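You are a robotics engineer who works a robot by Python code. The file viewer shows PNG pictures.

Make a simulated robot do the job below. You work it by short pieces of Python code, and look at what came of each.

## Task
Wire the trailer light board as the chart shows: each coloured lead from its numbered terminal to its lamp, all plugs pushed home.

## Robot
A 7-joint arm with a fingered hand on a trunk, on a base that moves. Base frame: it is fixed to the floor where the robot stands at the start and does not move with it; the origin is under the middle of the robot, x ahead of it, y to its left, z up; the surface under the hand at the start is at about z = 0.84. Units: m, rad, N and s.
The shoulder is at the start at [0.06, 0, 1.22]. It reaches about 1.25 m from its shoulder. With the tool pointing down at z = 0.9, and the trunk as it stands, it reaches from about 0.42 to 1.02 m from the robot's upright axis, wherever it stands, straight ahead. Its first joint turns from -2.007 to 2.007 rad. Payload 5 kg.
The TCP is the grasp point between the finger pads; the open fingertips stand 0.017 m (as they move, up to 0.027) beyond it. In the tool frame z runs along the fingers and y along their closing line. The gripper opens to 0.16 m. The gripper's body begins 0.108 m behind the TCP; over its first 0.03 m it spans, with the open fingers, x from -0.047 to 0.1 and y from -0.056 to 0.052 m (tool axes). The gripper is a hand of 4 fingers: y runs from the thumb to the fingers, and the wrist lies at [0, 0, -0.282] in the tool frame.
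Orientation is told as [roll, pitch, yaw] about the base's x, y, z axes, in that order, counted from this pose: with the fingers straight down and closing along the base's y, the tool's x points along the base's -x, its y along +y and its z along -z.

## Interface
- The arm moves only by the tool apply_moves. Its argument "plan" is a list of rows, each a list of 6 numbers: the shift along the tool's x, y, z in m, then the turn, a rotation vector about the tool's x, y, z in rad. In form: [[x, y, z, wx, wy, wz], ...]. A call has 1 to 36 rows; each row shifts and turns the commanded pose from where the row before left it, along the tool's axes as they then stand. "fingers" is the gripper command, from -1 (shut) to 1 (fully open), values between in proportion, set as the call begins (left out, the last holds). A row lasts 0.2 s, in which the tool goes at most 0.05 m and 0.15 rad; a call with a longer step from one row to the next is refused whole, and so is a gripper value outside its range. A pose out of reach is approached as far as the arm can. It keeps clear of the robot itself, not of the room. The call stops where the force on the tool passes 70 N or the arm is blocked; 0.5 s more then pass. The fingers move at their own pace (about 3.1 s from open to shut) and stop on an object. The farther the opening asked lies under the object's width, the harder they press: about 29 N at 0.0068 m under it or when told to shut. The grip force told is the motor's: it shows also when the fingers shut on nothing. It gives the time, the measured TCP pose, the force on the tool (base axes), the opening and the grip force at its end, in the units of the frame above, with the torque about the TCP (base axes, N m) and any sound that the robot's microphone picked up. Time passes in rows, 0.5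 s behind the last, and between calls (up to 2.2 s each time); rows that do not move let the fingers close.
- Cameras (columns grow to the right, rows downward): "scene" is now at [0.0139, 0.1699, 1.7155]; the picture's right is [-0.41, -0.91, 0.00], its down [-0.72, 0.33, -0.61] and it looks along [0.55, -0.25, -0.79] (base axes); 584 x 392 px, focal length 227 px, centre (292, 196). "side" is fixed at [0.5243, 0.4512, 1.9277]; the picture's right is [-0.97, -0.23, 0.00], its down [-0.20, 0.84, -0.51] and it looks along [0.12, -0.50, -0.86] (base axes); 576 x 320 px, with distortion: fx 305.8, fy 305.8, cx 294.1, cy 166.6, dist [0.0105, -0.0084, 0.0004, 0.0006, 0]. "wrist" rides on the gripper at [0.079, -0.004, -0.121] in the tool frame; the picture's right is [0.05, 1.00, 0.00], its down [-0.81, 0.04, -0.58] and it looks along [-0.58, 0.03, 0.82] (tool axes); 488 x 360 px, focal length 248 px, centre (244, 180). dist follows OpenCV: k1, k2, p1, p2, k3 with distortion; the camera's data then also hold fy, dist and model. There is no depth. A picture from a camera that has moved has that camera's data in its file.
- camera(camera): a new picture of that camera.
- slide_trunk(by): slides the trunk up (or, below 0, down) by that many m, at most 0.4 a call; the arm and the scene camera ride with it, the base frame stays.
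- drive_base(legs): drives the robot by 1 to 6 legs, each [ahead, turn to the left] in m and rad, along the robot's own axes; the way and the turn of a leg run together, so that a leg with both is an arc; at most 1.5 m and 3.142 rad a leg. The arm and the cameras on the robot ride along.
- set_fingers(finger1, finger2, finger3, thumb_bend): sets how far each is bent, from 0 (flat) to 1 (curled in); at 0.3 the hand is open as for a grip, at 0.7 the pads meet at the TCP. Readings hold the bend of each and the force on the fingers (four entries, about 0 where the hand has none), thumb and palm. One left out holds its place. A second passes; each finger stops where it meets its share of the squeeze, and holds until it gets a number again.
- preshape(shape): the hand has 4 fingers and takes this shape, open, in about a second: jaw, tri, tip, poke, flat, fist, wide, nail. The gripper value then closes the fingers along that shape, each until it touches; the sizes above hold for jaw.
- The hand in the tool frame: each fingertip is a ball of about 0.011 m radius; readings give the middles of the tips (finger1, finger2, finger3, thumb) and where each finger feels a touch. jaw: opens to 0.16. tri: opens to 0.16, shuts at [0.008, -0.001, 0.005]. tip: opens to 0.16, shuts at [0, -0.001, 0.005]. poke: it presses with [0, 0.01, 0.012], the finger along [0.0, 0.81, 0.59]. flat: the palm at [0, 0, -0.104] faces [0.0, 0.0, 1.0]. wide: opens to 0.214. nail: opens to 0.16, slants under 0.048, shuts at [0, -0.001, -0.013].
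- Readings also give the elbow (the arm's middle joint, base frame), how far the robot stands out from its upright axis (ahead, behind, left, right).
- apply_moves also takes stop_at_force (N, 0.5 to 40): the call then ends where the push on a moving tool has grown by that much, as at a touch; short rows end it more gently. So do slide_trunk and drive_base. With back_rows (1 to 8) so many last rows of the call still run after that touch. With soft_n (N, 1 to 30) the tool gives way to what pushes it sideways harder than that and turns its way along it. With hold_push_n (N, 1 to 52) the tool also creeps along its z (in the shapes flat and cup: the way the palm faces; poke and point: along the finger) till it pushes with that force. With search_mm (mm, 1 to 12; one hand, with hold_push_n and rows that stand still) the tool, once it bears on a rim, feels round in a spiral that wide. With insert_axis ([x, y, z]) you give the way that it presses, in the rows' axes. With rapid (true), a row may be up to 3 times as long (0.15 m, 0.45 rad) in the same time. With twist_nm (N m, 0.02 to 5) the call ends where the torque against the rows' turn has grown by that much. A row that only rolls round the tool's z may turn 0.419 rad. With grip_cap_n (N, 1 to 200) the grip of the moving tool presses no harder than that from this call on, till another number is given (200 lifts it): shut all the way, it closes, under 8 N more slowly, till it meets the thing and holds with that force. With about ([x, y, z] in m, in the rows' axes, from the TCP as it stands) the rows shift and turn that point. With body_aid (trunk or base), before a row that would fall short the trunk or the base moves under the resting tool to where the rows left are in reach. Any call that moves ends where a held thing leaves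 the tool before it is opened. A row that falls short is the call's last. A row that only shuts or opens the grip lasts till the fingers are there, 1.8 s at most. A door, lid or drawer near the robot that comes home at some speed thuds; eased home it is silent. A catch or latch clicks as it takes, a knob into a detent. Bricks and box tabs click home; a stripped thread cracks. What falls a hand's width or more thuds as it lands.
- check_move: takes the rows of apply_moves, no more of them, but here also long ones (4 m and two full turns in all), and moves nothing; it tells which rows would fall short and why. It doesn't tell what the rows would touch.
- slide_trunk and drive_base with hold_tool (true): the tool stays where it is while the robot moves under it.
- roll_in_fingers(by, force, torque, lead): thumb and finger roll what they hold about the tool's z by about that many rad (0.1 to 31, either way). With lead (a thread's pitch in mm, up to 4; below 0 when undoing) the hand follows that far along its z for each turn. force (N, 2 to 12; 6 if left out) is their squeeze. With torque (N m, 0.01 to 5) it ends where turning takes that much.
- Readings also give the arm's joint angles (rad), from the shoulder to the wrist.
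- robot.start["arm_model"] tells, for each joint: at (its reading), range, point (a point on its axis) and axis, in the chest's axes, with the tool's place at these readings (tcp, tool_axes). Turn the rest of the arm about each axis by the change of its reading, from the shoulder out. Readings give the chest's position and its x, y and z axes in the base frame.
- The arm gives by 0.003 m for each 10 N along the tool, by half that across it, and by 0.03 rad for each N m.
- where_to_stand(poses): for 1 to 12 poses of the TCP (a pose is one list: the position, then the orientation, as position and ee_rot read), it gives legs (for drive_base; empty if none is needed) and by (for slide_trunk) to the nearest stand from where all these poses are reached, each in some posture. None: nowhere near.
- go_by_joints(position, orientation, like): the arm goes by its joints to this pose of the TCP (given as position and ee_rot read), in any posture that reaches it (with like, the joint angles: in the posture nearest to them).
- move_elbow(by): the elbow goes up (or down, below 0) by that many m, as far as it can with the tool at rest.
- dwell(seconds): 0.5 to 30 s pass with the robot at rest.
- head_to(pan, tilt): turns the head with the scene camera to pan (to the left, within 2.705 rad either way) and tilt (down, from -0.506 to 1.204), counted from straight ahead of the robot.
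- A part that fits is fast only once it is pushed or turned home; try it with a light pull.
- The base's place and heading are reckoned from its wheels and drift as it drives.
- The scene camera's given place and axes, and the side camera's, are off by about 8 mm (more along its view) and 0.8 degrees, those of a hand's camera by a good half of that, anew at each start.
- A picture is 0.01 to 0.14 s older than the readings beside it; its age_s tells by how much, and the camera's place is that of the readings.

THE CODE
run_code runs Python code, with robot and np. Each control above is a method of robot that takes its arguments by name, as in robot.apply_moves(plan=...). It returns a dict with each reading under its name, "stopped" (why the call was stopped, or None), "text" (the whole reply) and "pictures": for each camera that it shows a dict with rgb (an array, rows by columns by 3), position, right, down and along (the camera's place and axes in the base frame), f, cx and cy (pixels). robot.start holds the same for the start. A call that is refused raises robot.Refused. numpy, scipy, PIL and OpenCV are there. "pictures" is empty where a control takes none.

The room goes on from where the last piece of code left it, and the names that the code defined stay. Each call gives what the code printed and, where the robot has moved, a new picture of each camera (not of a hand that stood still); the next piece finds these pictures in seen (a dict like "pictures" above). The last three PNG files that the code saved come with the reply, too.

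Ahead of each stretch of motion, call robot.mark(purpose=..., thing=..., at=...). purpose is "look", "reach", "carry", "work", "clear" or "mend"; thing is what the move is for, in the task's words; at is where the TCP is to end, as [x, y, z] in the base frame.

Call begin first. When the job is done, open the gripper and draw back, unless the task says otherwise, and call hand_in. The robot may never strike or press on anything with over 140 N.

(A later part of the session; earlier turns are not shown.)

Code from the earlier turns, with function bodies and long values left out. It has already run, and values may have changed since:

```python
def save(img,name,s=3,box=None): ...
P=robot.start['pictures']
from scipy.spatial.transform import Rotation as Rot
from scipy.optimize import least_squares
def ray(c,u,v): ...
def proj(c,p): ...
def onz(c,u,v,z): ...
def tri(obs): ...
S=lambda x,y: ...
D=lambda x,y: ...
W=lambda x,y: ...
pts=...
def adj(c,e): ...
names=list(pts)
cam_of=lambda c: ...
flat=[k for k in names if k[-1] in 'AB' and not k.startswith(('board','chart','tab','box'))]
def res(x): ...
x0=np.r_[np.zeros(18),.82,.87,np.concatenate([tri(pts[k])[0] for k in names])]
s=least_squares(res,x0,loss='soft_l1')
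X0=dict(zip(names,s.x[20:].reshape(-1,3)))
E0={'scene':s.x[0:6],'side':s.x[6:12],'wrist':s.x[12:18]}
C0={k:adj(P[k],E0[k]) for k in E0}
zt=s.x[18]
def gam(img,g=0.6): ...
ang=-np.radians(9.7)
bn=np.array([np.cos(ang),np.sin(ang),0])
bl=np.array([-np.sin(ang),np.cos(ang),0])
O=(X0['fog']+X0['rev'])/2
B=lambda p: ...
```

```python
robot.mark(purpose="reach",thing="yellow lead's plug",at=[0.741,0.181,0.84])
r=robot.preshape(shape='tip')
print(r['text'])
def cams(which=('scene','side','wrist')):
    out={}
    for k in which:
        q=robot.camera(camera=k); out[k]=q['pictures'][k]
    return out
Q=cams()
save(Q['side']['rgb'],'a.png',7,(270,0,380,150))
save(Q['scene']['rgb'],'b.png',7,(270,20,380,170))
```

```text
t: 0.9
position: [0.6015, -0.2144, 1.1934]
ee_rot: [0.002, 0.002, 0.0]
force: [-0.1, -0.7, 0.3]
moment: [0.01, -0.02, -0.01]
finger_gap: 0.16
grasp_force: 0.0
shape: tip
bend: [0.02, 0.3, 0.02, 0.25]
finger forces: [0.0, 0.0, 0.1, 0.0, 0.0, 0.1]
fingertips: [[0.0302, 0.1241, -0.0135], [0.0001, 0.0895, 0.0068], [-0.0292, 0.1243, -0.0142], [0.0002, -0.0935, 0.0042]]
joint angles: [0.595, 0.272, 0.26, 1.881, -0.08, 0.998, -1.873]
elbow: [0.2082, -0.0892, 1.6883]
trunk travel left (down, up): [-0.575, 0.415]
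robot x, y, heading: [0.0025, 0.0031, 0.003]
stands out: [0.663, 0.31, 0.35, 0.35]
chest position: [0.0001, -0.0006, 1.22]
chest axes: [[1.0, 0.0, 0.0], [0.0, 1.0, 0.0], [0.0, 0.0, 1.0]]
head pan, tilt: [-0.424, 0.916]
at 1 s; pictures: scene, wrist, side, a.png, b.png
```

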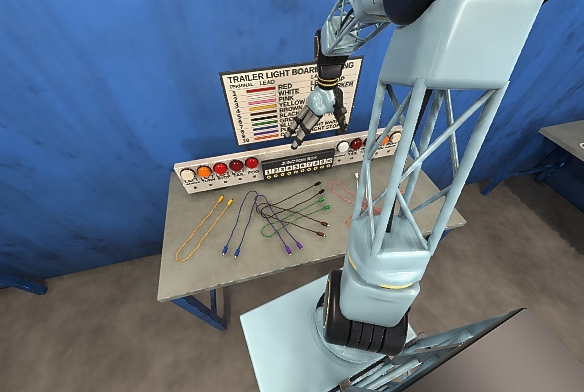

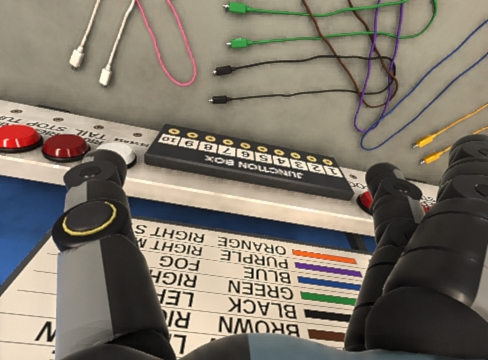

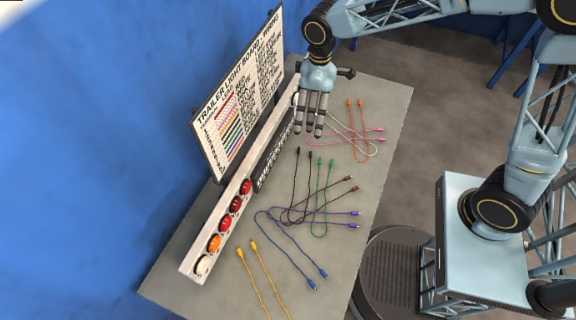

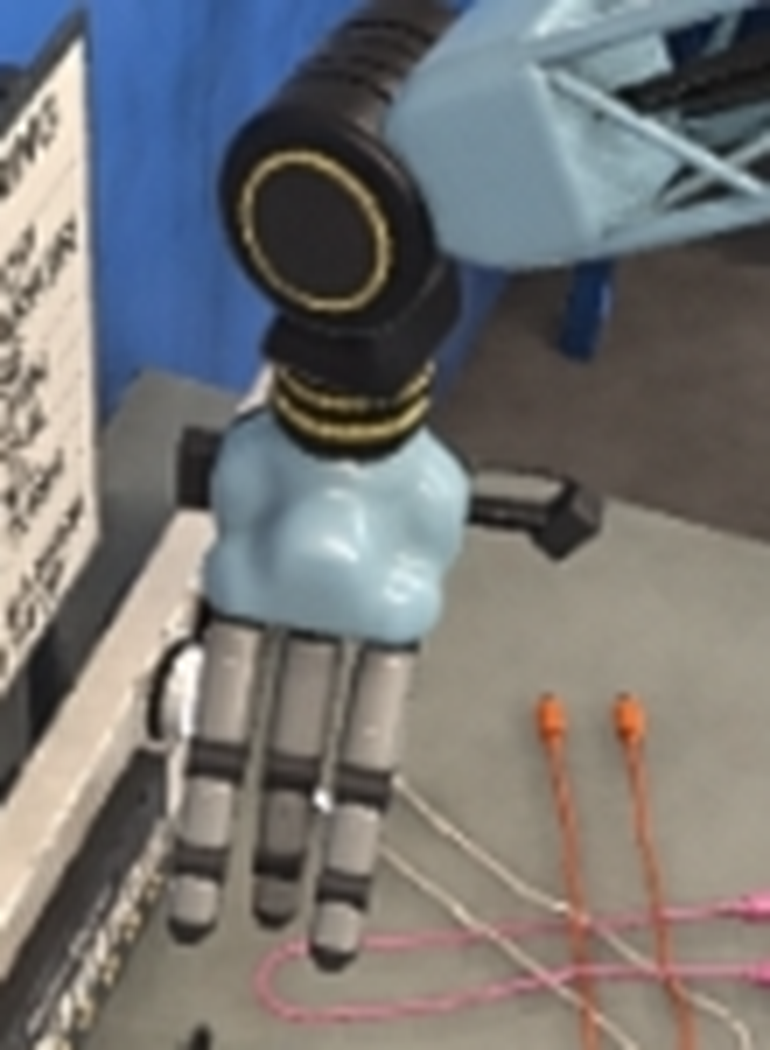

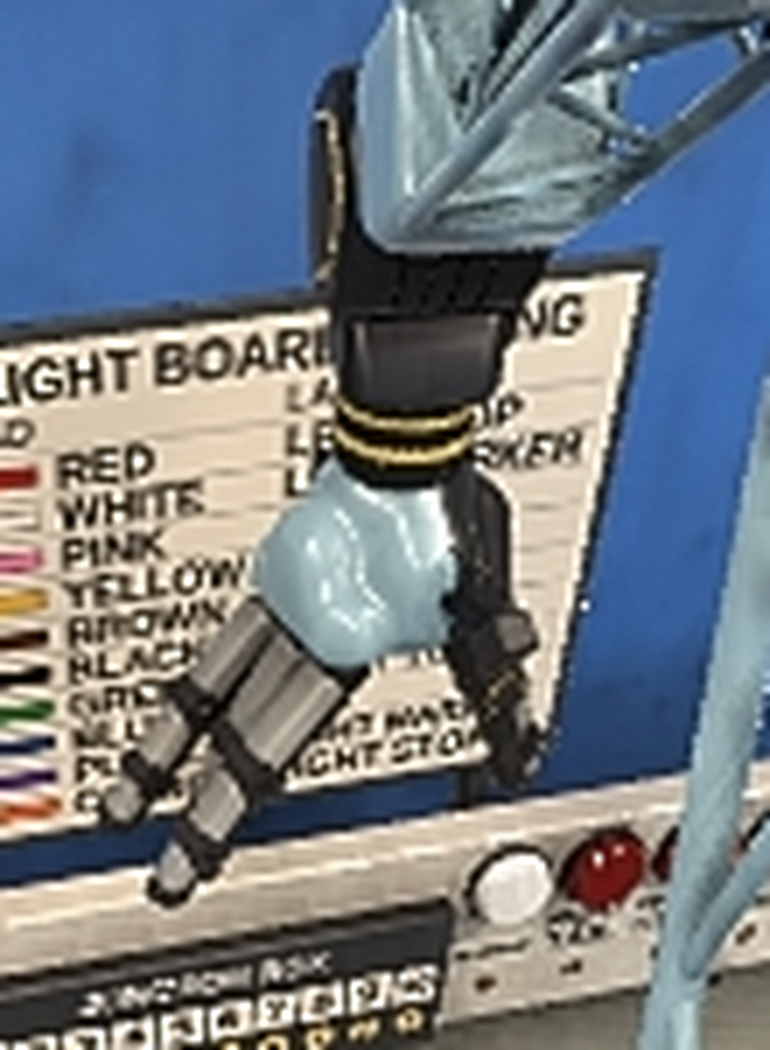

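```python
from scipy.interpolate import PchipInterpolator, CubicSpline
R0=np.diag([-1.,1,-1]); rad=np.radians; deg=np.degrees
Rx=lambda a:Rot.from_euler('x',a).as_matrix(); Ry=lambda a:Rot.from_euler('y',a).as_matrix(); Rz=lambda a:Rot.from_euler('z',a).as_matrix()
def RofE(e): return Rot.from_euler('xyz',e).as_matrix()@R0
def EofR(R): return Rot.from_matrix(R@R0).as_euler('xyz')
def Rof(a):  # yaw, tilt, roll, lean (deg)
    return Rz(rad(a[0]))@Rx(rad(a[2]))@Ry(-rad(a[1]))@R0@Rx(-rad(a[3]))
class St: pass
st=St(); st.r=r; st.a=np.array([0.,0,0,0]); st.G=np.array([0,-0.001,0.008]); st.log=[]
def pose(r=None):
    r=r or st.r; return np.array(r['position']),RofE(r['ee_rot'])
def gp(r=None):
    p,R=pose(r); return p+R@st.G
def path(wps,v=0.04,w=0.13,ease=True,start=None):
    """wps: list of (pinch point, angles). Smooth path; returns the TCP poses of the rows."""
    p0,Rs=start or pose()
    K=np.array([np.r_[p0+Rs@st.G,st.a]]+[np.r_[p,a] for p,a in wps],float)
    dR=Rot.from_matrix(Rs@Rof(st.a).T).as_rotvec()
    d=[max(np.linalg.norm(b[:3]-a[:3])/v,rad(np.linalg.norm(b[3:]-a[3:]))/w,1e-3) for a,b in zip(K[:-1],K[1:])]
    s=np.r_[0,np.cumsum(d)]
    f=PchipInterpolator(s,K) if len(K)>2 else (lambda t:K[0]+np.outer(t/s[-1],K[1]-K[0]))
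    T=np.linspace(0,s[-1],600); Y=f(T)
    Rr=[Rot.from_rotvec(dR*(1-t/s[-1])).as_matrix()@Rof(y[3:]) for t,y in zip(T,Y)]
    Pp=np.array([y[:3]-R@st.G for y,R in zip(Y,Rr)])
    RR=Rot.from_matrix(np.array(Rr))
    c=np.r_[0,np.cumsum(np.maximum(np.linalg.norm(np.diff(Pp,axis=0),axis=1)/v,(RR[:-1].inv()*RR[1:]).magnitude()/w))]
    L=c[-1]
    if ease and L>2.0:
        n=int(np.ceil(L+1.8)); wt=np.ones(n); wt[0]=.45; wt[-1]=.3; wt[-2]=.7; 
        if n>4: wt[1]=.8
    else: n=max(1,int(np.ceil(L))); wt=np.ones(n)
    u=np.cumsum(wt)/wt.sum()*L
    t=np.interp(u,c,T); t[-1]=s[-1]; Y=f(t)
    out=[]
    for tt,y in zip(t,Y):
        R=Rot.from_rotvec(dR*(1-tt/s[-1])).as_matrix()@Rof(y[3:]); out.append((y[:3]-R@st.G,R))
    return out
def rows_of(ps,start=None):
    p,R=start or pose(); rows=[]
    for q,Rq in ps:
        rows.append([float(x) for x in np.r_[R.T@(q-p),Rot.from_matrix(R.T@Rq).as_rotvec()]]); p,R=q,Rq
    return rows
def brief(r):
    print('t',r['t'],'stop',r['stopped'],'| G',gp(r),'B',B(gp(r)),'rot',r['ee_rot'],'F',r['force'],'M',r['moment'],'gap',r['finger_gap'],'gf',r['grasp_force'],'\n  ff',r['finger forces'],'bend',r['bend'],'tips',r['fingertips'],'\n  q',r['joint angles'],'elb',r['elbow'],'chest',r['chest position'])
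    extra=[l for l in r['text'].split('\n') if l.split(':')[0] not in ('t','position','ee_rot','force','moment','finger_gap','grasp_force','shape','bend','finger forces','fingertips','joint angles','elbow','trunk travel left (down, up)','robot x, y, heading','stands out','chest position','chest axes','head pan, tilt')]
    if extra: print('  ',extra)
def note(r):
    st.r=r; st.log.append(r); brief(r); return r
def go(wps,v=0.04,w=0.13,dry=False,tail=0,**kw):
    rows=rows_of(path(wps,v,w))+[[0.]*6]*tail
    if dry:
        rr=rows if len(rows)<=36 else rows_of(path(wps,v*len(rows)/33,w*len(rows)/33))
        print(len(rows),robot.check_move(plan=rr)['text']); return
    while rows:
        r=robot.apply_moves(plan=rows[:36],**kw); rows=rows[36:]
        if r['stopped']: break
    st.a=np.array(wps[-1][1],float)
    return note(r)
gapv=lambda g:2*g/0.16-1
for a,b in [((502,1002),(486,960)),((447,1028),(431,987))]:
    pa=onz(C0['side'],130+a[0]/4,a[1]/4,zt); pb=onz(C0['side'],130+b[0]/4,b[1]/4,zt); print(pa,pb,deg(np.arctan2(*(pb-pa)[1::-1])))
Cw=adj(Q['wrist'],E0['wrist'])
save(Q['wrist']['rgb'],'a.png',10,(400,100,488,190))
tgt=np.array([0.715,0.20,0.90])
go([(tgt,[-35,40,0,3])],dry=True)
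```

```text
[0.7277 0.1971 0.8333] [0.7532 0.1638 0.8333] -52.49330408896215
[0.7684 0.2304 0.8333] [0.794  0.199  0.8333] -50.77075788829326
15 every row is in reach
fingertips at the last pose, as now bent (base frame): [[0.753, 0.326, 0.903], [0.765, 0.278, 0.905], [0.791, 0.3, 0.942], [0.664, 0.125, 0.9]]
at 1 s; pictures: scene, wrist, side, a.png
```

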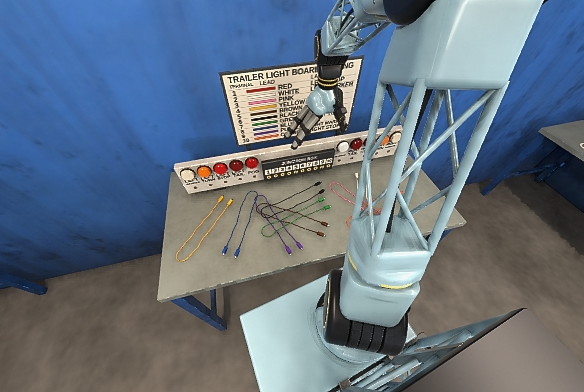

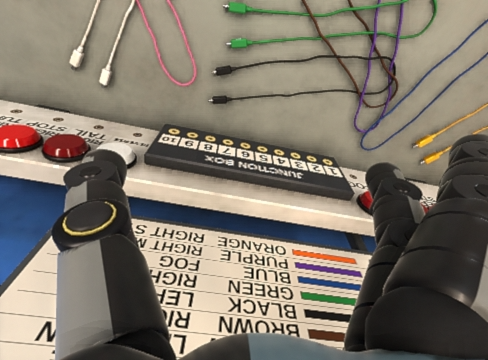

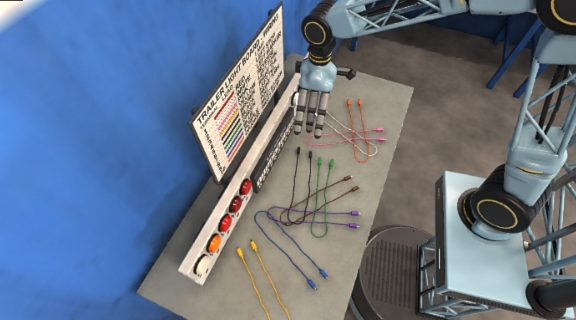

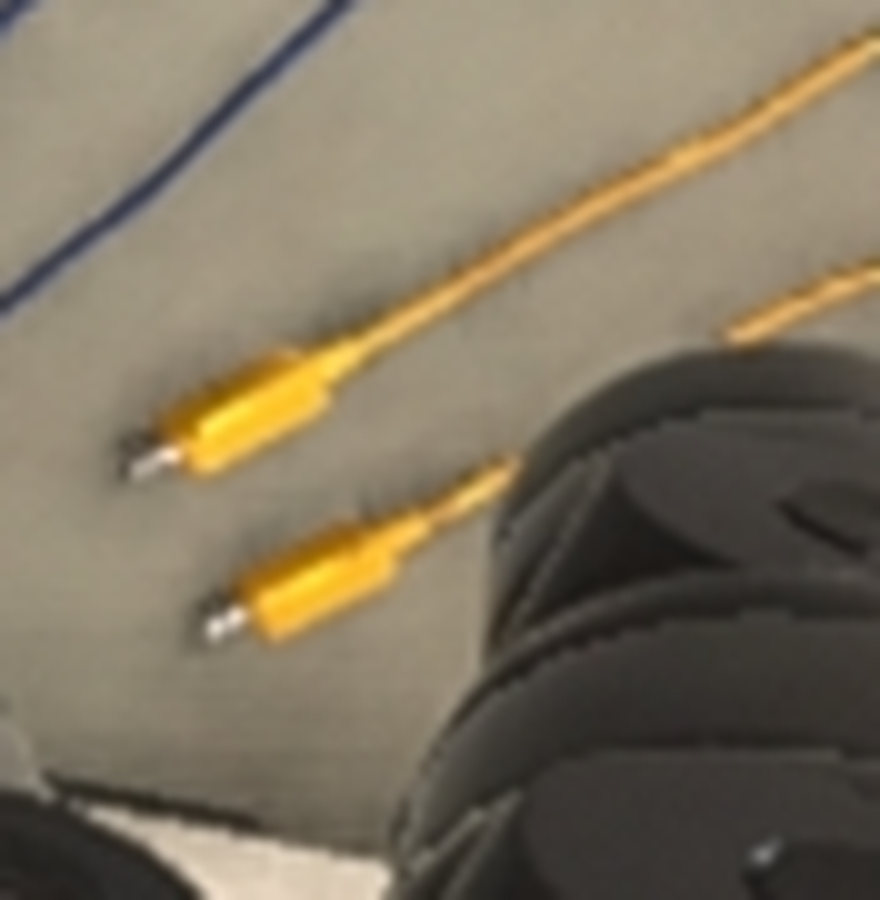

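```python
ZT=0.826
def seg(a,b,r,n=5): return [np.r_[np.array(a)*(1-t)+np.array(b)*t,r] for t in np.linspace(0,1,n)]
def hand_pts(r=None):
    t=np.array((r or st.r)['fingertips']); H={}
    for i,n in enumerate(['f1','f2','f3']):
        base=np.array([t[i][0],0.035,-0.105]); mid=(base+t[i])/2+np.array([0,1,0])*0.2*max(0,0.1-t[i][1])
        H[n]=seg(t[i],mid,0.011)+seg(mid,base,0.014)
    base=np.array([0,-0.035,-0.11]); mid=(base+t[3])/2-np.array([0,1,0])*0.2*max(0,0.1+t[3][1])
    H['th']=seg(t[3],mid,0.011)+seg(mid,base,0.016)
    H['palm']=[np.r_[x,y,z,0.025] for x in(-.025,.025) for y in(-.032,.03) for z in(-.125,-.15)]
    H['cam']=[np.r_[0.087,-0.004,-0.128,0.017],np.r_[0.06,-0.004,-0.135,0.01]]
    H['wrist']=seg([0,0,-.17],[0,0,-.22],0.04,3)+[np.r_[0,0,-.282,0.07]]
    return {k:np.array(v) for k,v in H.items()}
BOX={'board':([0,-.553,.845],[.032,.553,1.015]),'jbox':([-.022,-.18,.85],[0,.18,.965]),
     'lampsL':([-.027,.19,.935],[0,.54,1.005]),'lampsR':([-.027,-.54,.935],[0,-.19,1.005]),
     'chart':([.055,-.275,1.02],[.075,.275,1.36]),'postL':([.065,.195,.82],[.095,.235,1.33]),'postR':([.065,-.235,.82],[.095,-.195,1.33]),
     'wall':([.2,-3,0],[1,3,3]),'table':([-.465,-.657,.78],[.2,.657,ZT])}
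def Bv(p): p=np.atleast_2d(p); return np.c_[(p-O)@bn,(p-O)@bl,p[:,2]]
def W3(b): return O+b[0]*bn+b[1]*bl+np.array([0,0,b[2]])
def clear(ps,H=None,lim=0.02,tips=None):
    H=H or (hand_pts({'fingertips':tips}) if tips is not None else hand_pts()); best={}
    for i,(p,R) in enumerate(ps):
        for n,h in H.items():
            b=Bv(p+h[:,:3]@R.T)
            for k,(lo,hi) in BOX.items():
                q=np.maximum(np.array(lo)-b,b-np.array(hi))
                d=(np.linalg.norm(np.maximum(q,0),axis=1)+np.minimum(q.max(1),0)-h[:,3]).min()
                if d<best.get((n,k),(lim,))[0]: best[(n,k)]=(round(d,4),i)
    print('clearance',len(ps),'rows:',{f'{a}-{b}':(float(v[0]),v[1]) for (a,b),v in best.items()})
TIPS30=[[0.03,0.124,-0.014],[0,0.026,0.011],[-0.03,0.124,-0.014],[0,-0.028,0.009]]
wps=[([0.62,0.05,1.07],[-140,-15,0,0]),([0.725,0.198,0.905],[-232,-42,0,3])]
clear(path(wps),lim=0.05); clear(path(wps),tips=TIPS30,lim=0.05)
go(wps,dry=True)
```

```text
clearance 34 rows: {'th-lampsL': (0.0254, 32), 'th-board': (0.0362, 33)}
clearance 34 rows: {}
34 every row is in reach
fingertips at the last pose, as now bent (base frame): [[0.631, 0.12, 0.947], [0.652, 0.146, 0.91], [0.603, 0.156, 0.907], [0.799, 0.255, 0.905]]
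at 1 s; pictures: scene, wrist, side
```

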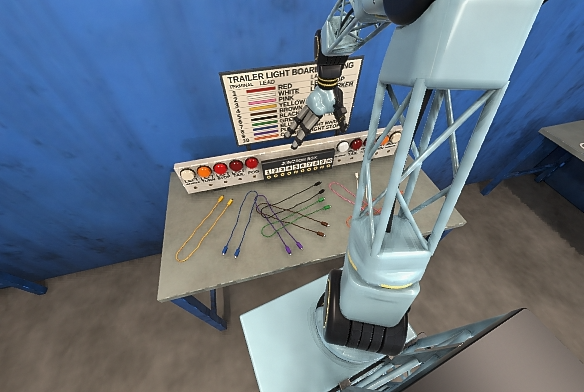

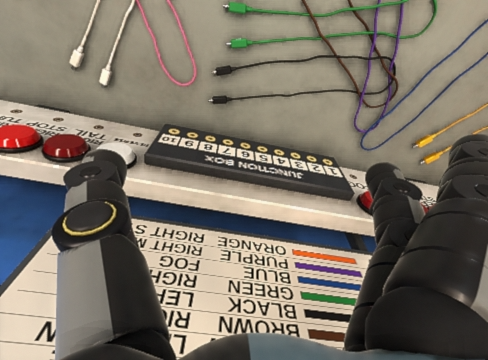

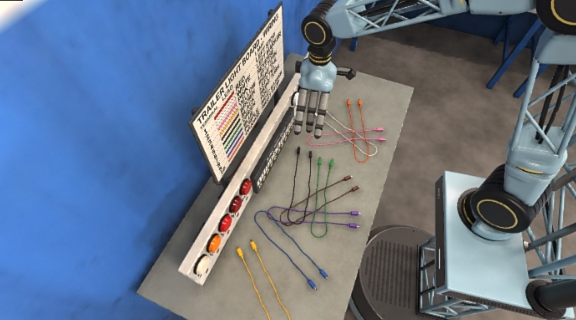

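```python
VIEWS=[dict(P=P,r=robot.start)]
def keep(r):
    VIEWS.append(dict(P=r['pictures'],r=r)); return len(VIEWS)-1
robot.mark(purpose="reach",thing="yellow lead's plug",at=[0.738,0.184,0.845])
r=go([([0.62,0.03,1.07],[-130,-12,0,0])],fingers=gapv(0.045)); keep(r)
r=go([([0.725,0.198,0.905],[-232,-42,0,3])],fingers=gapv(0.03)); keep(r)
print(r['pictures'].keys())
save(VIEWS[1]['P']['wrist']['rgb'],'a.png',3)
save(VIEWS[2]['P']['wrist']['rgb'],'b.png',3)
save(VIEWS[2]['P']['scene']['rgb'],'c.png',7,(215,50,375,170))
```

```text
t 5.4 stop None | G [0.6196 0.0318 1.071 ] B [-0.186  0.193  1.071] rot [0.001, 0.209, -2.271] F [-0.2, 0.0, -0.5] M [-0.03, -0.02, 0.03] gap 0.0449 gf 0.0 
  ff [0.0, 0.1, 0.0, 0.0, 0.0, 0.0] bend [0.02, 0.59, 0.02, 0.58] tips [[0.0302, 0.1234, -0.013], [0.0001, 0.0319, 0.0061], [-0.0298, 0.1233, -0.0124], [-0.0002, -0.0352, 0.0037]] 
  q [0.04, 0.314, 0.012, 2.135, 0.291, 0.583, 0.435] elb [0.2561, -0.0064, 1.6808] chest [0.0002, -0.0005, 1.22]
   ["joints allow a turn about the tool's z of: [3.316, -4.712]"]
t 9.7 stop None | G [0.7236 0.1975 0.9044] B [-0.1115  0.3738  0.9044] rot [0.054, 0.739, 2.235] F [1.7, -0.5, 0.6] M [0.01, -0.03, 0.01] gap 0.0314 gf 0.0 
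  ff [0.1, 0.0, 0.0, 0.0, 0.1, 0.0] bend [0.01, 0.63, 0.02, 0.62] tips [[0.0301, 0.1253, -0.0152], [-0.0003, 0.0257, 0.0066], [-0.0298, 0.1233, -0.0124], [-0.0001, -0.0278, 0.0046]] 
  q [-1.365, 1.415, -1.216, 1.784, 0.812, 0.668, 2.552] elb [0.2012, 0.4784, 1.2849] chest [0.0, 0.0013, 1.2224]
   ["joints allow a turn about the tool's z of: [0.698, -6.283]"]
dict_keys([])
Traceback (most recent call last):
  File "code9", line 9, in <module>
    save(VIEWS[1]['P']['wrist']['rgb'],'a.png',3)
         ~~~~~~~~~~~~~^^^^^^^^^
KeyError: 'wrist'
at 10 s; pictures: scene, wrist, side
```

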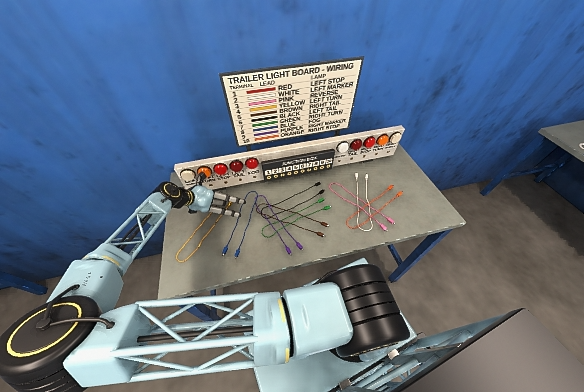

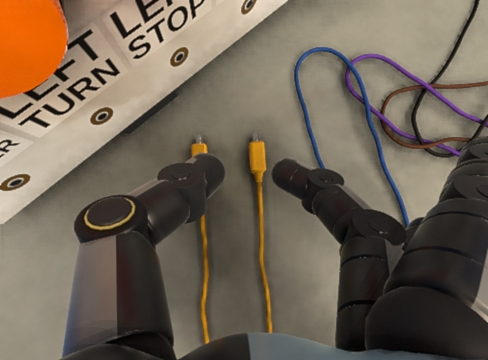

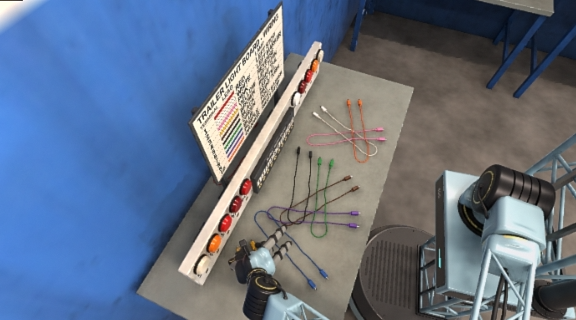

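```python
VIEWS=VIEWS[:1]
def look(which=('scene','side','wrist')):
    Q=cams(which); VIEWS.append(dict(P=Q,r=st.r)); st.Q=Q; return len(VIEWS)-1
look()
Q=st.Q
save(Q['wrist']['rgb'],'a.png',3)
save(Q['scene']['rgb'],'b.png',9,(215,50,375,150))
save(Q['scene']['rgb'],'c.png',10,(310,115,420,240))
print({a:b for a,b in Q['wrist'].items() if a!='rgb'},{a:b for a,b in Q['scene'].items() if a!='rgb'})
p,R=pose(); c=Q['wrist']; print(R.T@(c['position']-p),R.T@np.c_[c['right'],c['down'],c['along']])
p,R=pose(robot.start); c=P['wrist']; print(R.T@(c['position']-p),R.T@np.c_[c['right'],c['down'],c['along']])
```

```text
{'position': array([0.7167, 0.2246, 1.0534]), 'right': array([-0.784 , -0.6162,  0.0755]), 'down': array([-0.6206,  0.7748, -0.121 ]), 'along': array([ 0.016 , -0.1417, -0.9898]), 'f': 247.7, 'cx': 244.0, 'cy': 180.0, 'age_s': 0.09} {'position': array([0.0139, 0.1704, 1.7183]), 'right': array([-0.4108, -0.9117,  0.0003]), 'down': array([-0.7234,  0.3258, -0.6087]), 'along': array([ 0.5549, -0.2502, -0.7934]), 'f': 227.4, 'cx': 292.0, 'cy': 196.0, 'age_s': 0.124}
[ 0.0815 -0.0054 -0.1198] [[ 0.0523 -0.8152 -0.5769]
 [ 0.9987  0.0423  0.0307]
 [-0.0006 -0.5777  0.8162]]
[ 0.0786 -0.003  -0.1218] [[ 0.0503 -0.8134 -0.5795]
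 [ 0.9988  0.0416  0.0284]
 [ 0.0011 -0.5802  0.8144]]
at 10 s; pictures: a.png, b.png, c.png
```

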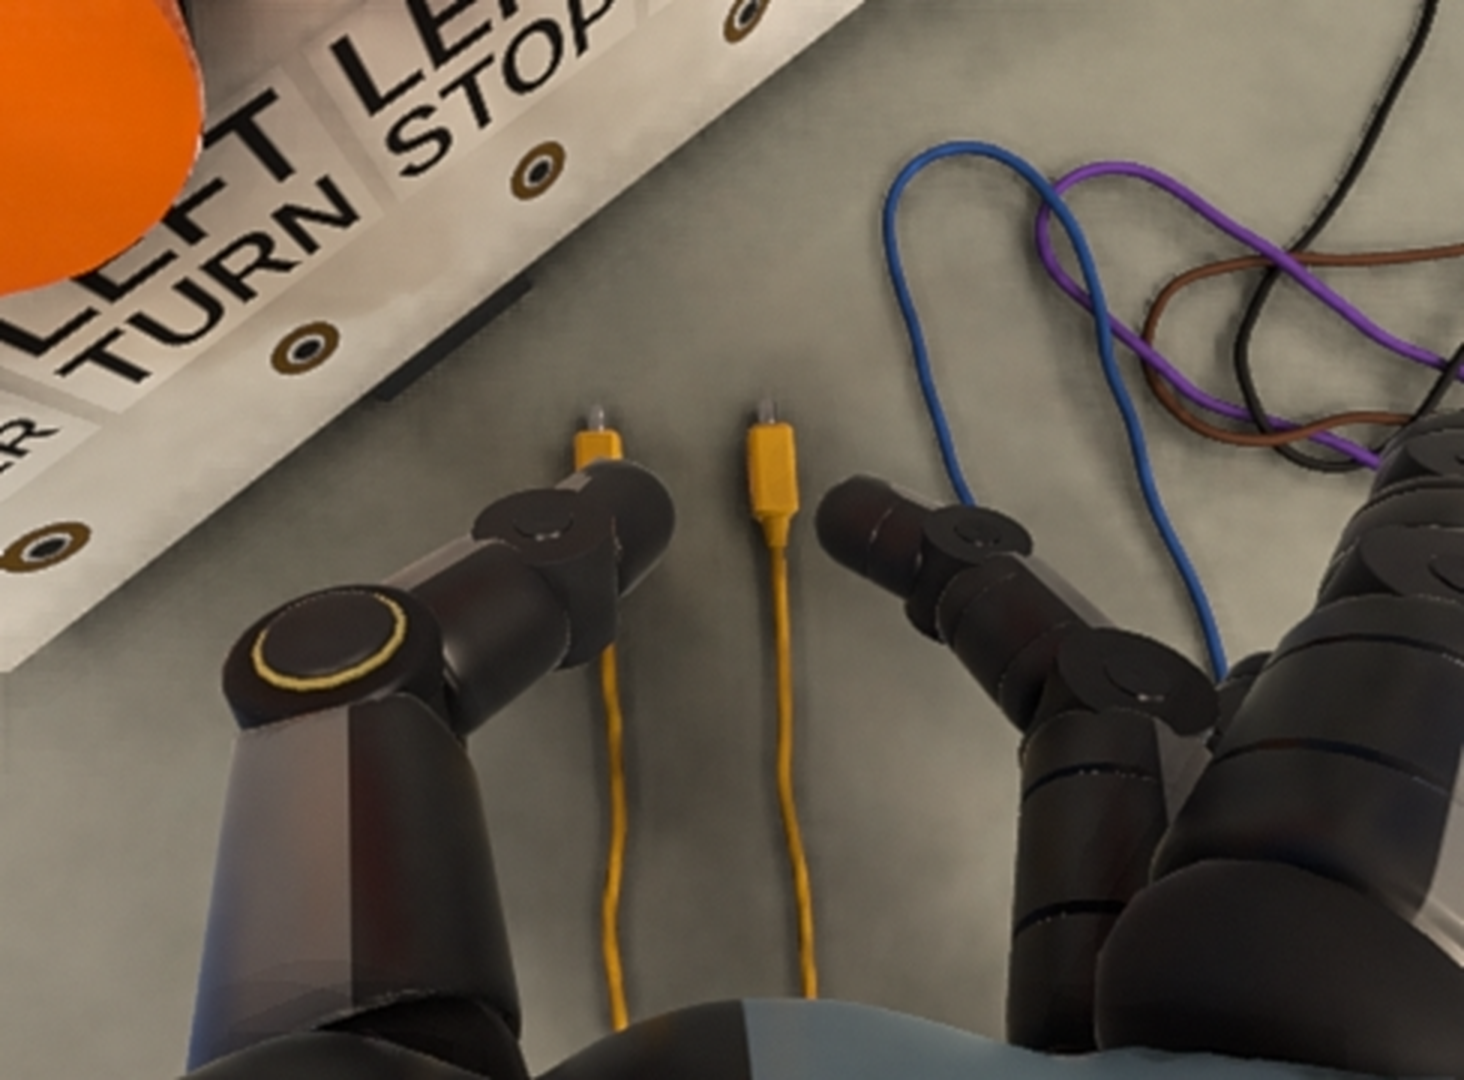

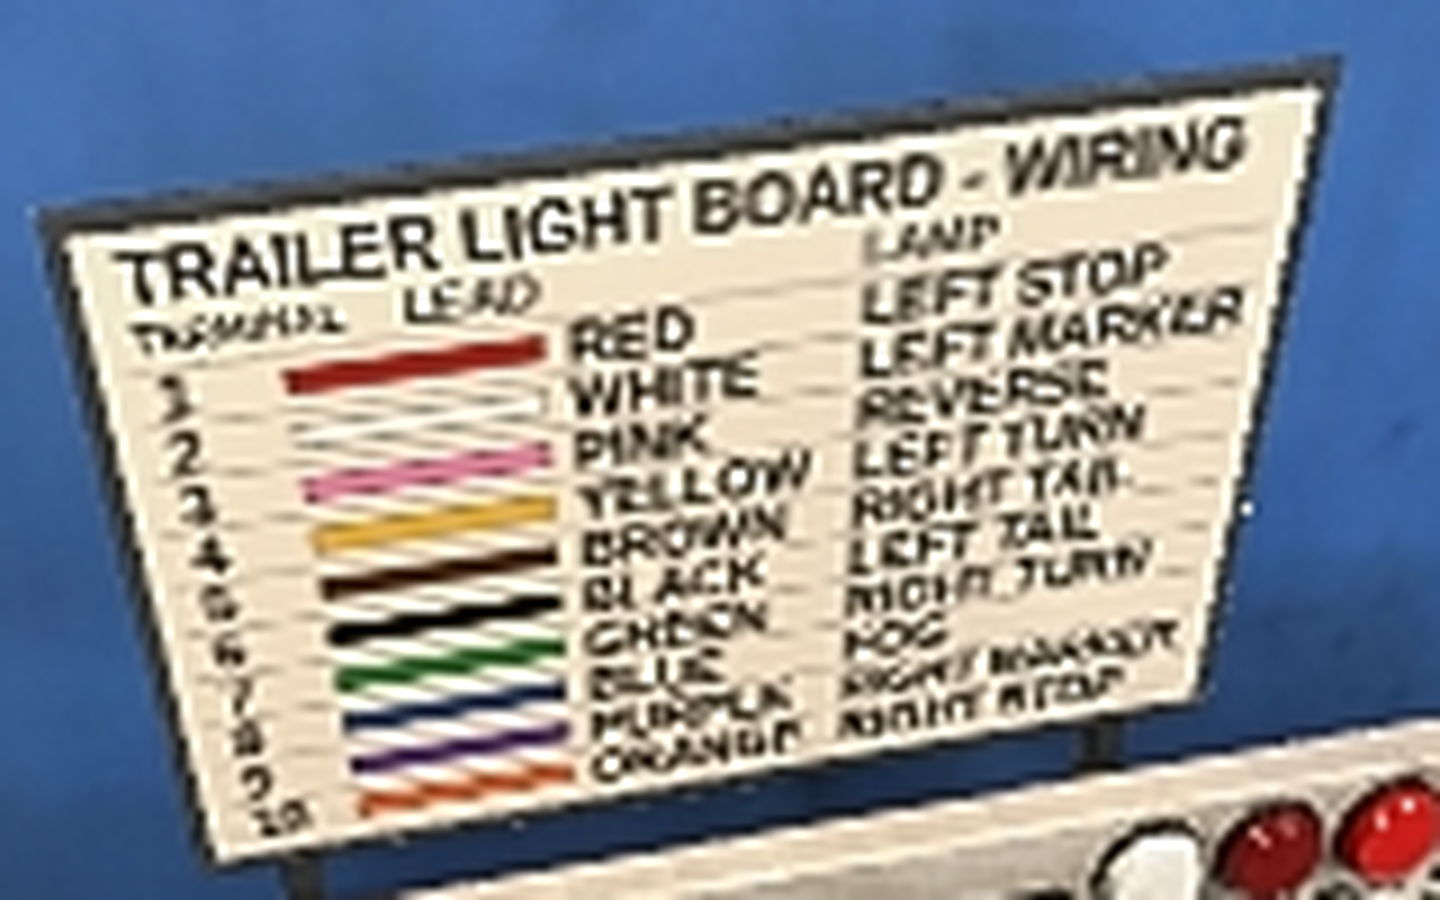

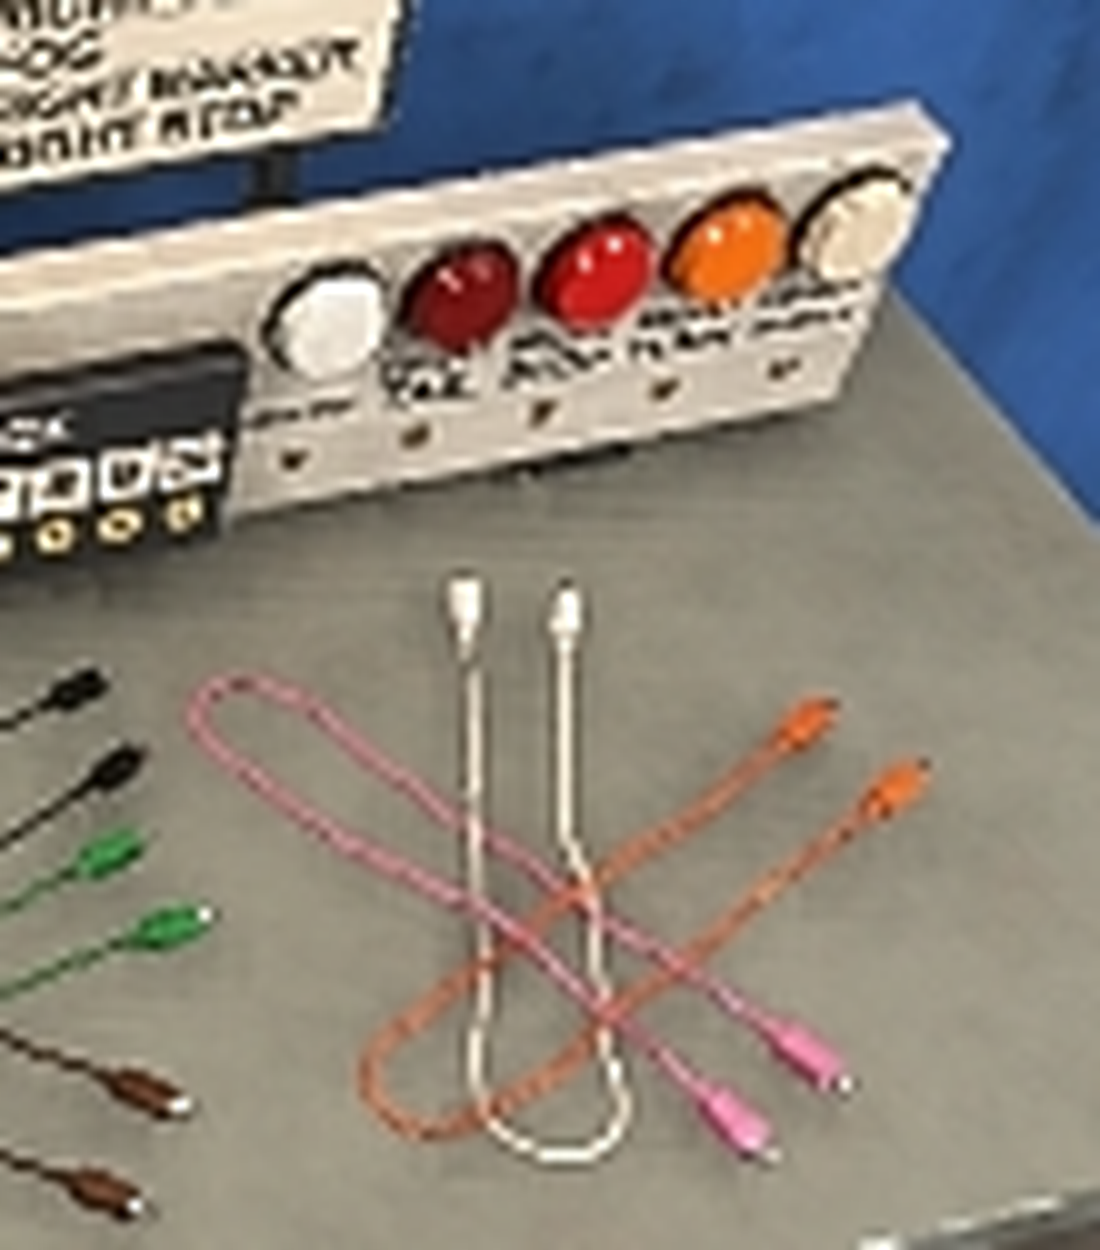

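```python
from scipy.ndimage import map_coordinates, gaussian_filter
from scipy.optimize import minimize
CHART={'red':(1,'LSTOP'),'white':(2,'LMARK'),'pink':(3,'REV'),'yellow':(4,'LTURN'),'brown':(5,'RTAIL'),'black':(6,'LTAIL'),'green':(7,'RTURN'),'blue':(8,'FOG'),'purple':(9,'RMARK'),'orange':(10,'RSTOP')}
LAMP={'FOG':1,'LTAIL':2,'LSTOP':3,'LTURN':4,'LMARK':5,'REV':-1,'RTAIL':-2,'RSTOP':-3,'RTURN':-4,'RMARK':-5}
# board: x,y,yaw,z, terminal pitch, box depth, first lamp, lamp pitch, dz of terminals
bp=np.array([O[0],O[1],ang,0.883,0.0344,0.022,0.2232,0.071,0.0])
def sock(k,b=None):
    b=bp if b is None else b
    n=np.array([np.cos(b[2]),np.sin(b[2]),0]); l=np.array([-n[1],n[0],0]); o=np.array([b[0],b[1],b[3]])
    if k in LAMP: i=LAMP[k]; return o+l*np.sign(i)*(b[6]+(abs(i)-1)*b[7])
    return o+l*(5.5-k)*b[4]-n*b[5]+np.array([0,0,b[8]])
EE={k:v.copy() for k,v in E0.items()}
def cam(i,k='wrist'): return adj(VIEWS[i]['P'][k],EE[k])
def sample(c,X):
    uv=proj(c,X.reshape(-1,3))-0.5
    im=c['rgb'].astype(float)
    return np.stack([map_coordinates(im[...,j],[uv[:,1],uv[:,0]],order=1,mode='nearest') for j in range(3)],-1).reshape(X.shape)
Zu=np.array([0,0,1.])
def ring(c,p,rng=0.006,rmax=0.0105):
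    rs=np.linspace(0.001,rmax,18); th=np.linspace(0,2*np.pi,36,endpoint=False)
    D=rs[:,None,None]*(np.cos(th)[None,:,None]*bl+np.sin(th)[None,:,None]*Zu)
    def f(x):
        I=sample(c,p+x[0]*1e-3*bl+x[1]*1e-3*Zu+D)
        return I.var(1).sum()/(I.reshape(-1,3).var(0).sum()*len(rs)+50)
    g=np.arange(-rng*1e3,rng*1e3+.1,1.5); b=min(((f([a,z]),a,z) for a in g for z in g))
    s=minimize(f,b[1:],method='Nelder-Mead',options=dict(xatol=.02,fatol=1e-4,initial_simplex=np.array(b[1:])+np.array([[0,0],[.7,0],[0,.7]])))
    return proj(c,p+s.x[0]*1e-3*bl+s.x[1]*1e-3*Zu),s.x,s.fun
OBS=[]
def add_rings(i,keys,k='wrist',rng=0.006,sig=0.25,thr=0.35):
    c=cam(i,k)
    for key in keys:
        uv,x,fv=ring(c,sock(key),rng)
        print(i,k,key,uv.round(1),x.round(1),round(fv,2),'' if fv<thr else 'skip')
        if fv<thr: OBS.append((i,k,key,uv,sig))
add_rings(0,list(range(1,11))+['FOG','REV','RTAIL','RSTOP','RTURN'],thr=0.45)
add_rings(1,['LMARK','LTURN','LSTOP','LTAIL'],rng=0.009)
c=cam(1); p,R=pose()
print(proj(c,p+np.array(st.r['fingertips'])@R.T)*3)
for j in range(2): print(robot.camera(camera='wrist')['pictures']['wrist']['position'])
```

```text
0 wrist 1 [327.8 162.1] [-0.4 -0.6] 0.15 
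0 wrist 2 [311.8 158.9] [-0.7 -0.8] 0.11 
0 wrist 3 [295.6 155.7] [-0.9 -0.6] 0.1 
0 wrist 4 [279.1 152.4] [-1.1 -0.7] 0.11 
0 wrist 5 [262.4 149. ] [-1.2 -0.8] 0.09 
0 wrist 6 [245.4 145.7] [-1.2 -0.8] 0.12 
0 wrist 7 [228.  142.2] [-1.5 -0.9] 0.07 
0 wrist 8 [210.5 138.7] [-1.3 -0.8] 0.1 
0 wrist 9 [192.5 135.1] [-1.5 -0.9] 0.06 
0 wrist 10 [174.3 131.5] [-1.5 -1. ] 0.1 
0 wrist FOG [353.4 176.8] [-1.  0.] 0.04 
0 wrist REV [137.7 134.8] [-0.7 -0.8] 0.05 
0 wrist RTAIL [ 98.9 127.3] [-0.2 -0.9] 0.09 
0 wrist RSTOP [ 58.5 119.6] [ 0.3 -0.5] 0.07 
0 wrist RTURN [ 16.6 111.4] [ 0.7 -0.6] 0.05 
1 wrist LMARK [-18.3 187.6] [ 4.1 -6.2] 0.61 skip
1 wrist LTURN [ 62.  106.3] [-2.6 10.5] 0.5 skip
1 wrist LSTOP [142.2  50.7] [3.6 7.7] 0.51 skip
1 wrist LTAIL [221.2  -2.2] [1.1 3.1] 0.52 skip
[[1512.8657  466.4756]
 [ 862.9114  520.7253]
 [1308.5946  704.3413]
 [ 603.1319  514.1612]]
[0.7167 0.2246 1.0534]
[0.7167 0.2246 1.0534]
at 10 s; pictures: none, as the robot has not moved
```

```python
c=cam(1)
for n,(x,y) in dict(LMARK=(46,547),LTURN=(305,348),LSTOP=(538,171),LTAIL=(745,17)).items():
    p=onz(c,x/3,y/3,0.883); print(n,p,B(p),B(sock(n)),proj(c,sock(n))*3)
for n,(x,y) in dict(B=(772,470),e1=(10,665),e2=(862,2)).items():
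    p=onz(c,x/3,y/3,0.84 if n=='B' else 0.849); print(n,p,B(p))
for n,(x,y) in dict(LMARK=(303,525),LTURN=(455,498),LSTOP=(605,468),LTAIL=(750,440),FOG=(895,414)).items():
    p=onz(C0['scene'],165+x/10,135+y/10,0.883); print(n,p,B(p))
print(st.r['text'])
```

```text
LMARK [0.8381 0.2957 0.883 ] [-0.0152  0.49    0.883 ] [-0.      0.5072  0.883 ] [-66.004  547.6131]
LTURN [0.8265 0.2266 0.883 ] [-0.0149  0.4199  0.883 ] [-0.      0.4362  0.883 ] [205.9068 344.8582]
LSTOP [0.8146 0.1576 0.883 ] [-0.0151  0.3498  0.883 ] [0.     0.3652 0.883 ] [448.7822 163.7541]
LTAIL [0.8022 0.0903 0.883 ] [-0.0159  0.2814  0.883 ] [0.     0.2942 0.883 ] [667.0372   1.0085]
B [0.725  0.1694 0.84  ] [-0.1053  0.3464  0.84  ]
e1 [0.8471 0.3372 0.849 ] [-0.0133  0.5324  0.849 ]
e2 [0.7945 0.0351 0.849 ] [-0.0142  0.2257  0.849 ]
LMARK [0.8549 0.3104 0.883 ] [-0.001   0.5073  0.883 ]
LTURN [0.8422 0.2406 0.883 ] [-0.0018  0.4363  0.883 ]
LSTOP [0.8315 0.1699 0.883 ] [-0.0004  0.3648  0.883 ]
LTAIL [0.8204 0.1004 0.883 ] [0.0003 0.2944 0.883 ]
FOG [0.8077 0.0299 0.883 ] [-0.0003  0.2229  0.883 ]
t: 9.7
position: [0.7198, 0.2014, 0.9103]
ee_rot: [0.054, 0.739, 2.235]
force: [1.7, -0.5, 0.6]
moment: [0.01, -0.03, 0.01]
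finger_gap: 0.0314
grasp_force: 0.0
shape: tip
bend: [0.01, 0.63, 0.02, 0.62]
finger forces: [0.1, 0.0, 0.0, 0.0, 0.1, 0.0]
fingertips: [[0.0301, 0.1253, -0.0152], [-0.0003, 0.0257, 0.0066], [-0.0298, 0.1233, -0.0124], [-0.0001, -0.0278, 0.0046]]
joint angles: [-1.365, 1.415, -1.216, 1.784, 0.812, 0.668, 2.552]
elbow: [0.2012, 0.4784, 1.2849]
joints allow a turn about the tool's z of: [0.698, -6.283]
trunk travel left (down, up): [-0.575, 0.415]
robot x, y, heading: [0.0025, 0.0031, 0.003]
stands out: [0.778, 0.31, 0.561, 0.35]
chest position: [0.0, 0.0013, 1.2224]
chest axes: [[1.0, 0.0, 0.0], [0.0, 1.0, -0.0003], [0.0, 0.0003, 1.0]]
head pan, tilt: [-0.424, 0.916]
at 10 s; pictures: none, as the robot has not moved
```

```python
def add_rings_px(i,d,k='wrist',sig=0.25,s=3):
    c=cam(i,k)
    for key,(x,y) in d.items():
        o,dd=ray(c,x/s,y/s); p0=sock(key); t=(p0-o)@bn/(dd@bn); p=o+dd*t
        uv,xx,fv=ring(c,p,0.0015); print(i,key,uv.round(1),xx.round(1),round(fv,2)); OBS.append((i,k,key,uv,sig))
add_rings_px(1,dict(LMARK=(46,547),LTURN=(305,348),LSTOP=(538,171),LTAIL=(745,17)))
add_rings(1,list(range(1,11))+list(LAMP),k='scene',rng=0.003,sig=0.4,thr=0.4)
save(VIEWS[1]['P']['wrist']['rgb'],'a.png',10,(180,120,310,210))
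save(VIEWS[1]['P']['side']['rgb'],'b.png',10,(200,215,310,315))
```

```text
1 LMARK [ 15.8 182.6] [ 0.2 -0.6] 0.16
1 LTURN [102.2 116.5] [ 0.1 -0.9] 0.1
1 LSTOP [179.6  57.3] [-0.1 -0.5] 0.1
1 LTAIL [249.3   4.3] [-1.   0.7] 0.35
1 scene 1 [269.  177.5] [-0.3 -1.3] 0.14 
1 scene 2 [275.8 176.5] [-0.3 -3. ] 0.39 
1 scene 3 [281.5 175.1] [ 5.1 -0.7] 0.38 
1 scene 4 [289.5 173.5] [-1.4 -0.4] 0.26 
1 scene 5 [296.  172.5] [-0.7 -1.7] 0.21 
1 scene 6 [302.5 171.3] [-0.7 -2. ] 0.46 skip
1 scene 7 [308.1 170.2] [ 4.4 -1.4] 0.32 
1 scene 8 [315.5 168.5] [-0.7  0.5] 0.3 
1 scene 9 [322.  167.5] [-1.1 -1. ] 0.24 
1 scene 10 [328.4 166.4] [-1.7 -1.4] 0.48 skip
1 scene FOG [254.6 177. ] [-0.1 -2. ] 0.06 
1 scene LTAIL [240.4 179.8] [-0.3 -3.1] 0.07 
1 scene LSTOP [225.8 182.5] [-0.2 -2.7] 0.06 
1 scene LTURN [210.8 185.1] [ 0.1 -1.6] 0.15 
1 scene LMARK [195.6 187.7] [-0.  -0.2] 0.8 skip
1 scene REV [339.3 161.1] [-1.  -0.4] 0.08 
1 scene RTAIL [351.6 158.7] [0.8 0.3] 0.06 
1 scene RSTOP [364.3 156.1] [-0.4  2.1] 0.14 
1 scene RTURN [376.4 154. ] [-0.3  0.9] 0.07 
1 scene RMARK [388. 152.] [ 1.8 -0.2] 0.28
at 10 s; pictures: a.png, b.png
```

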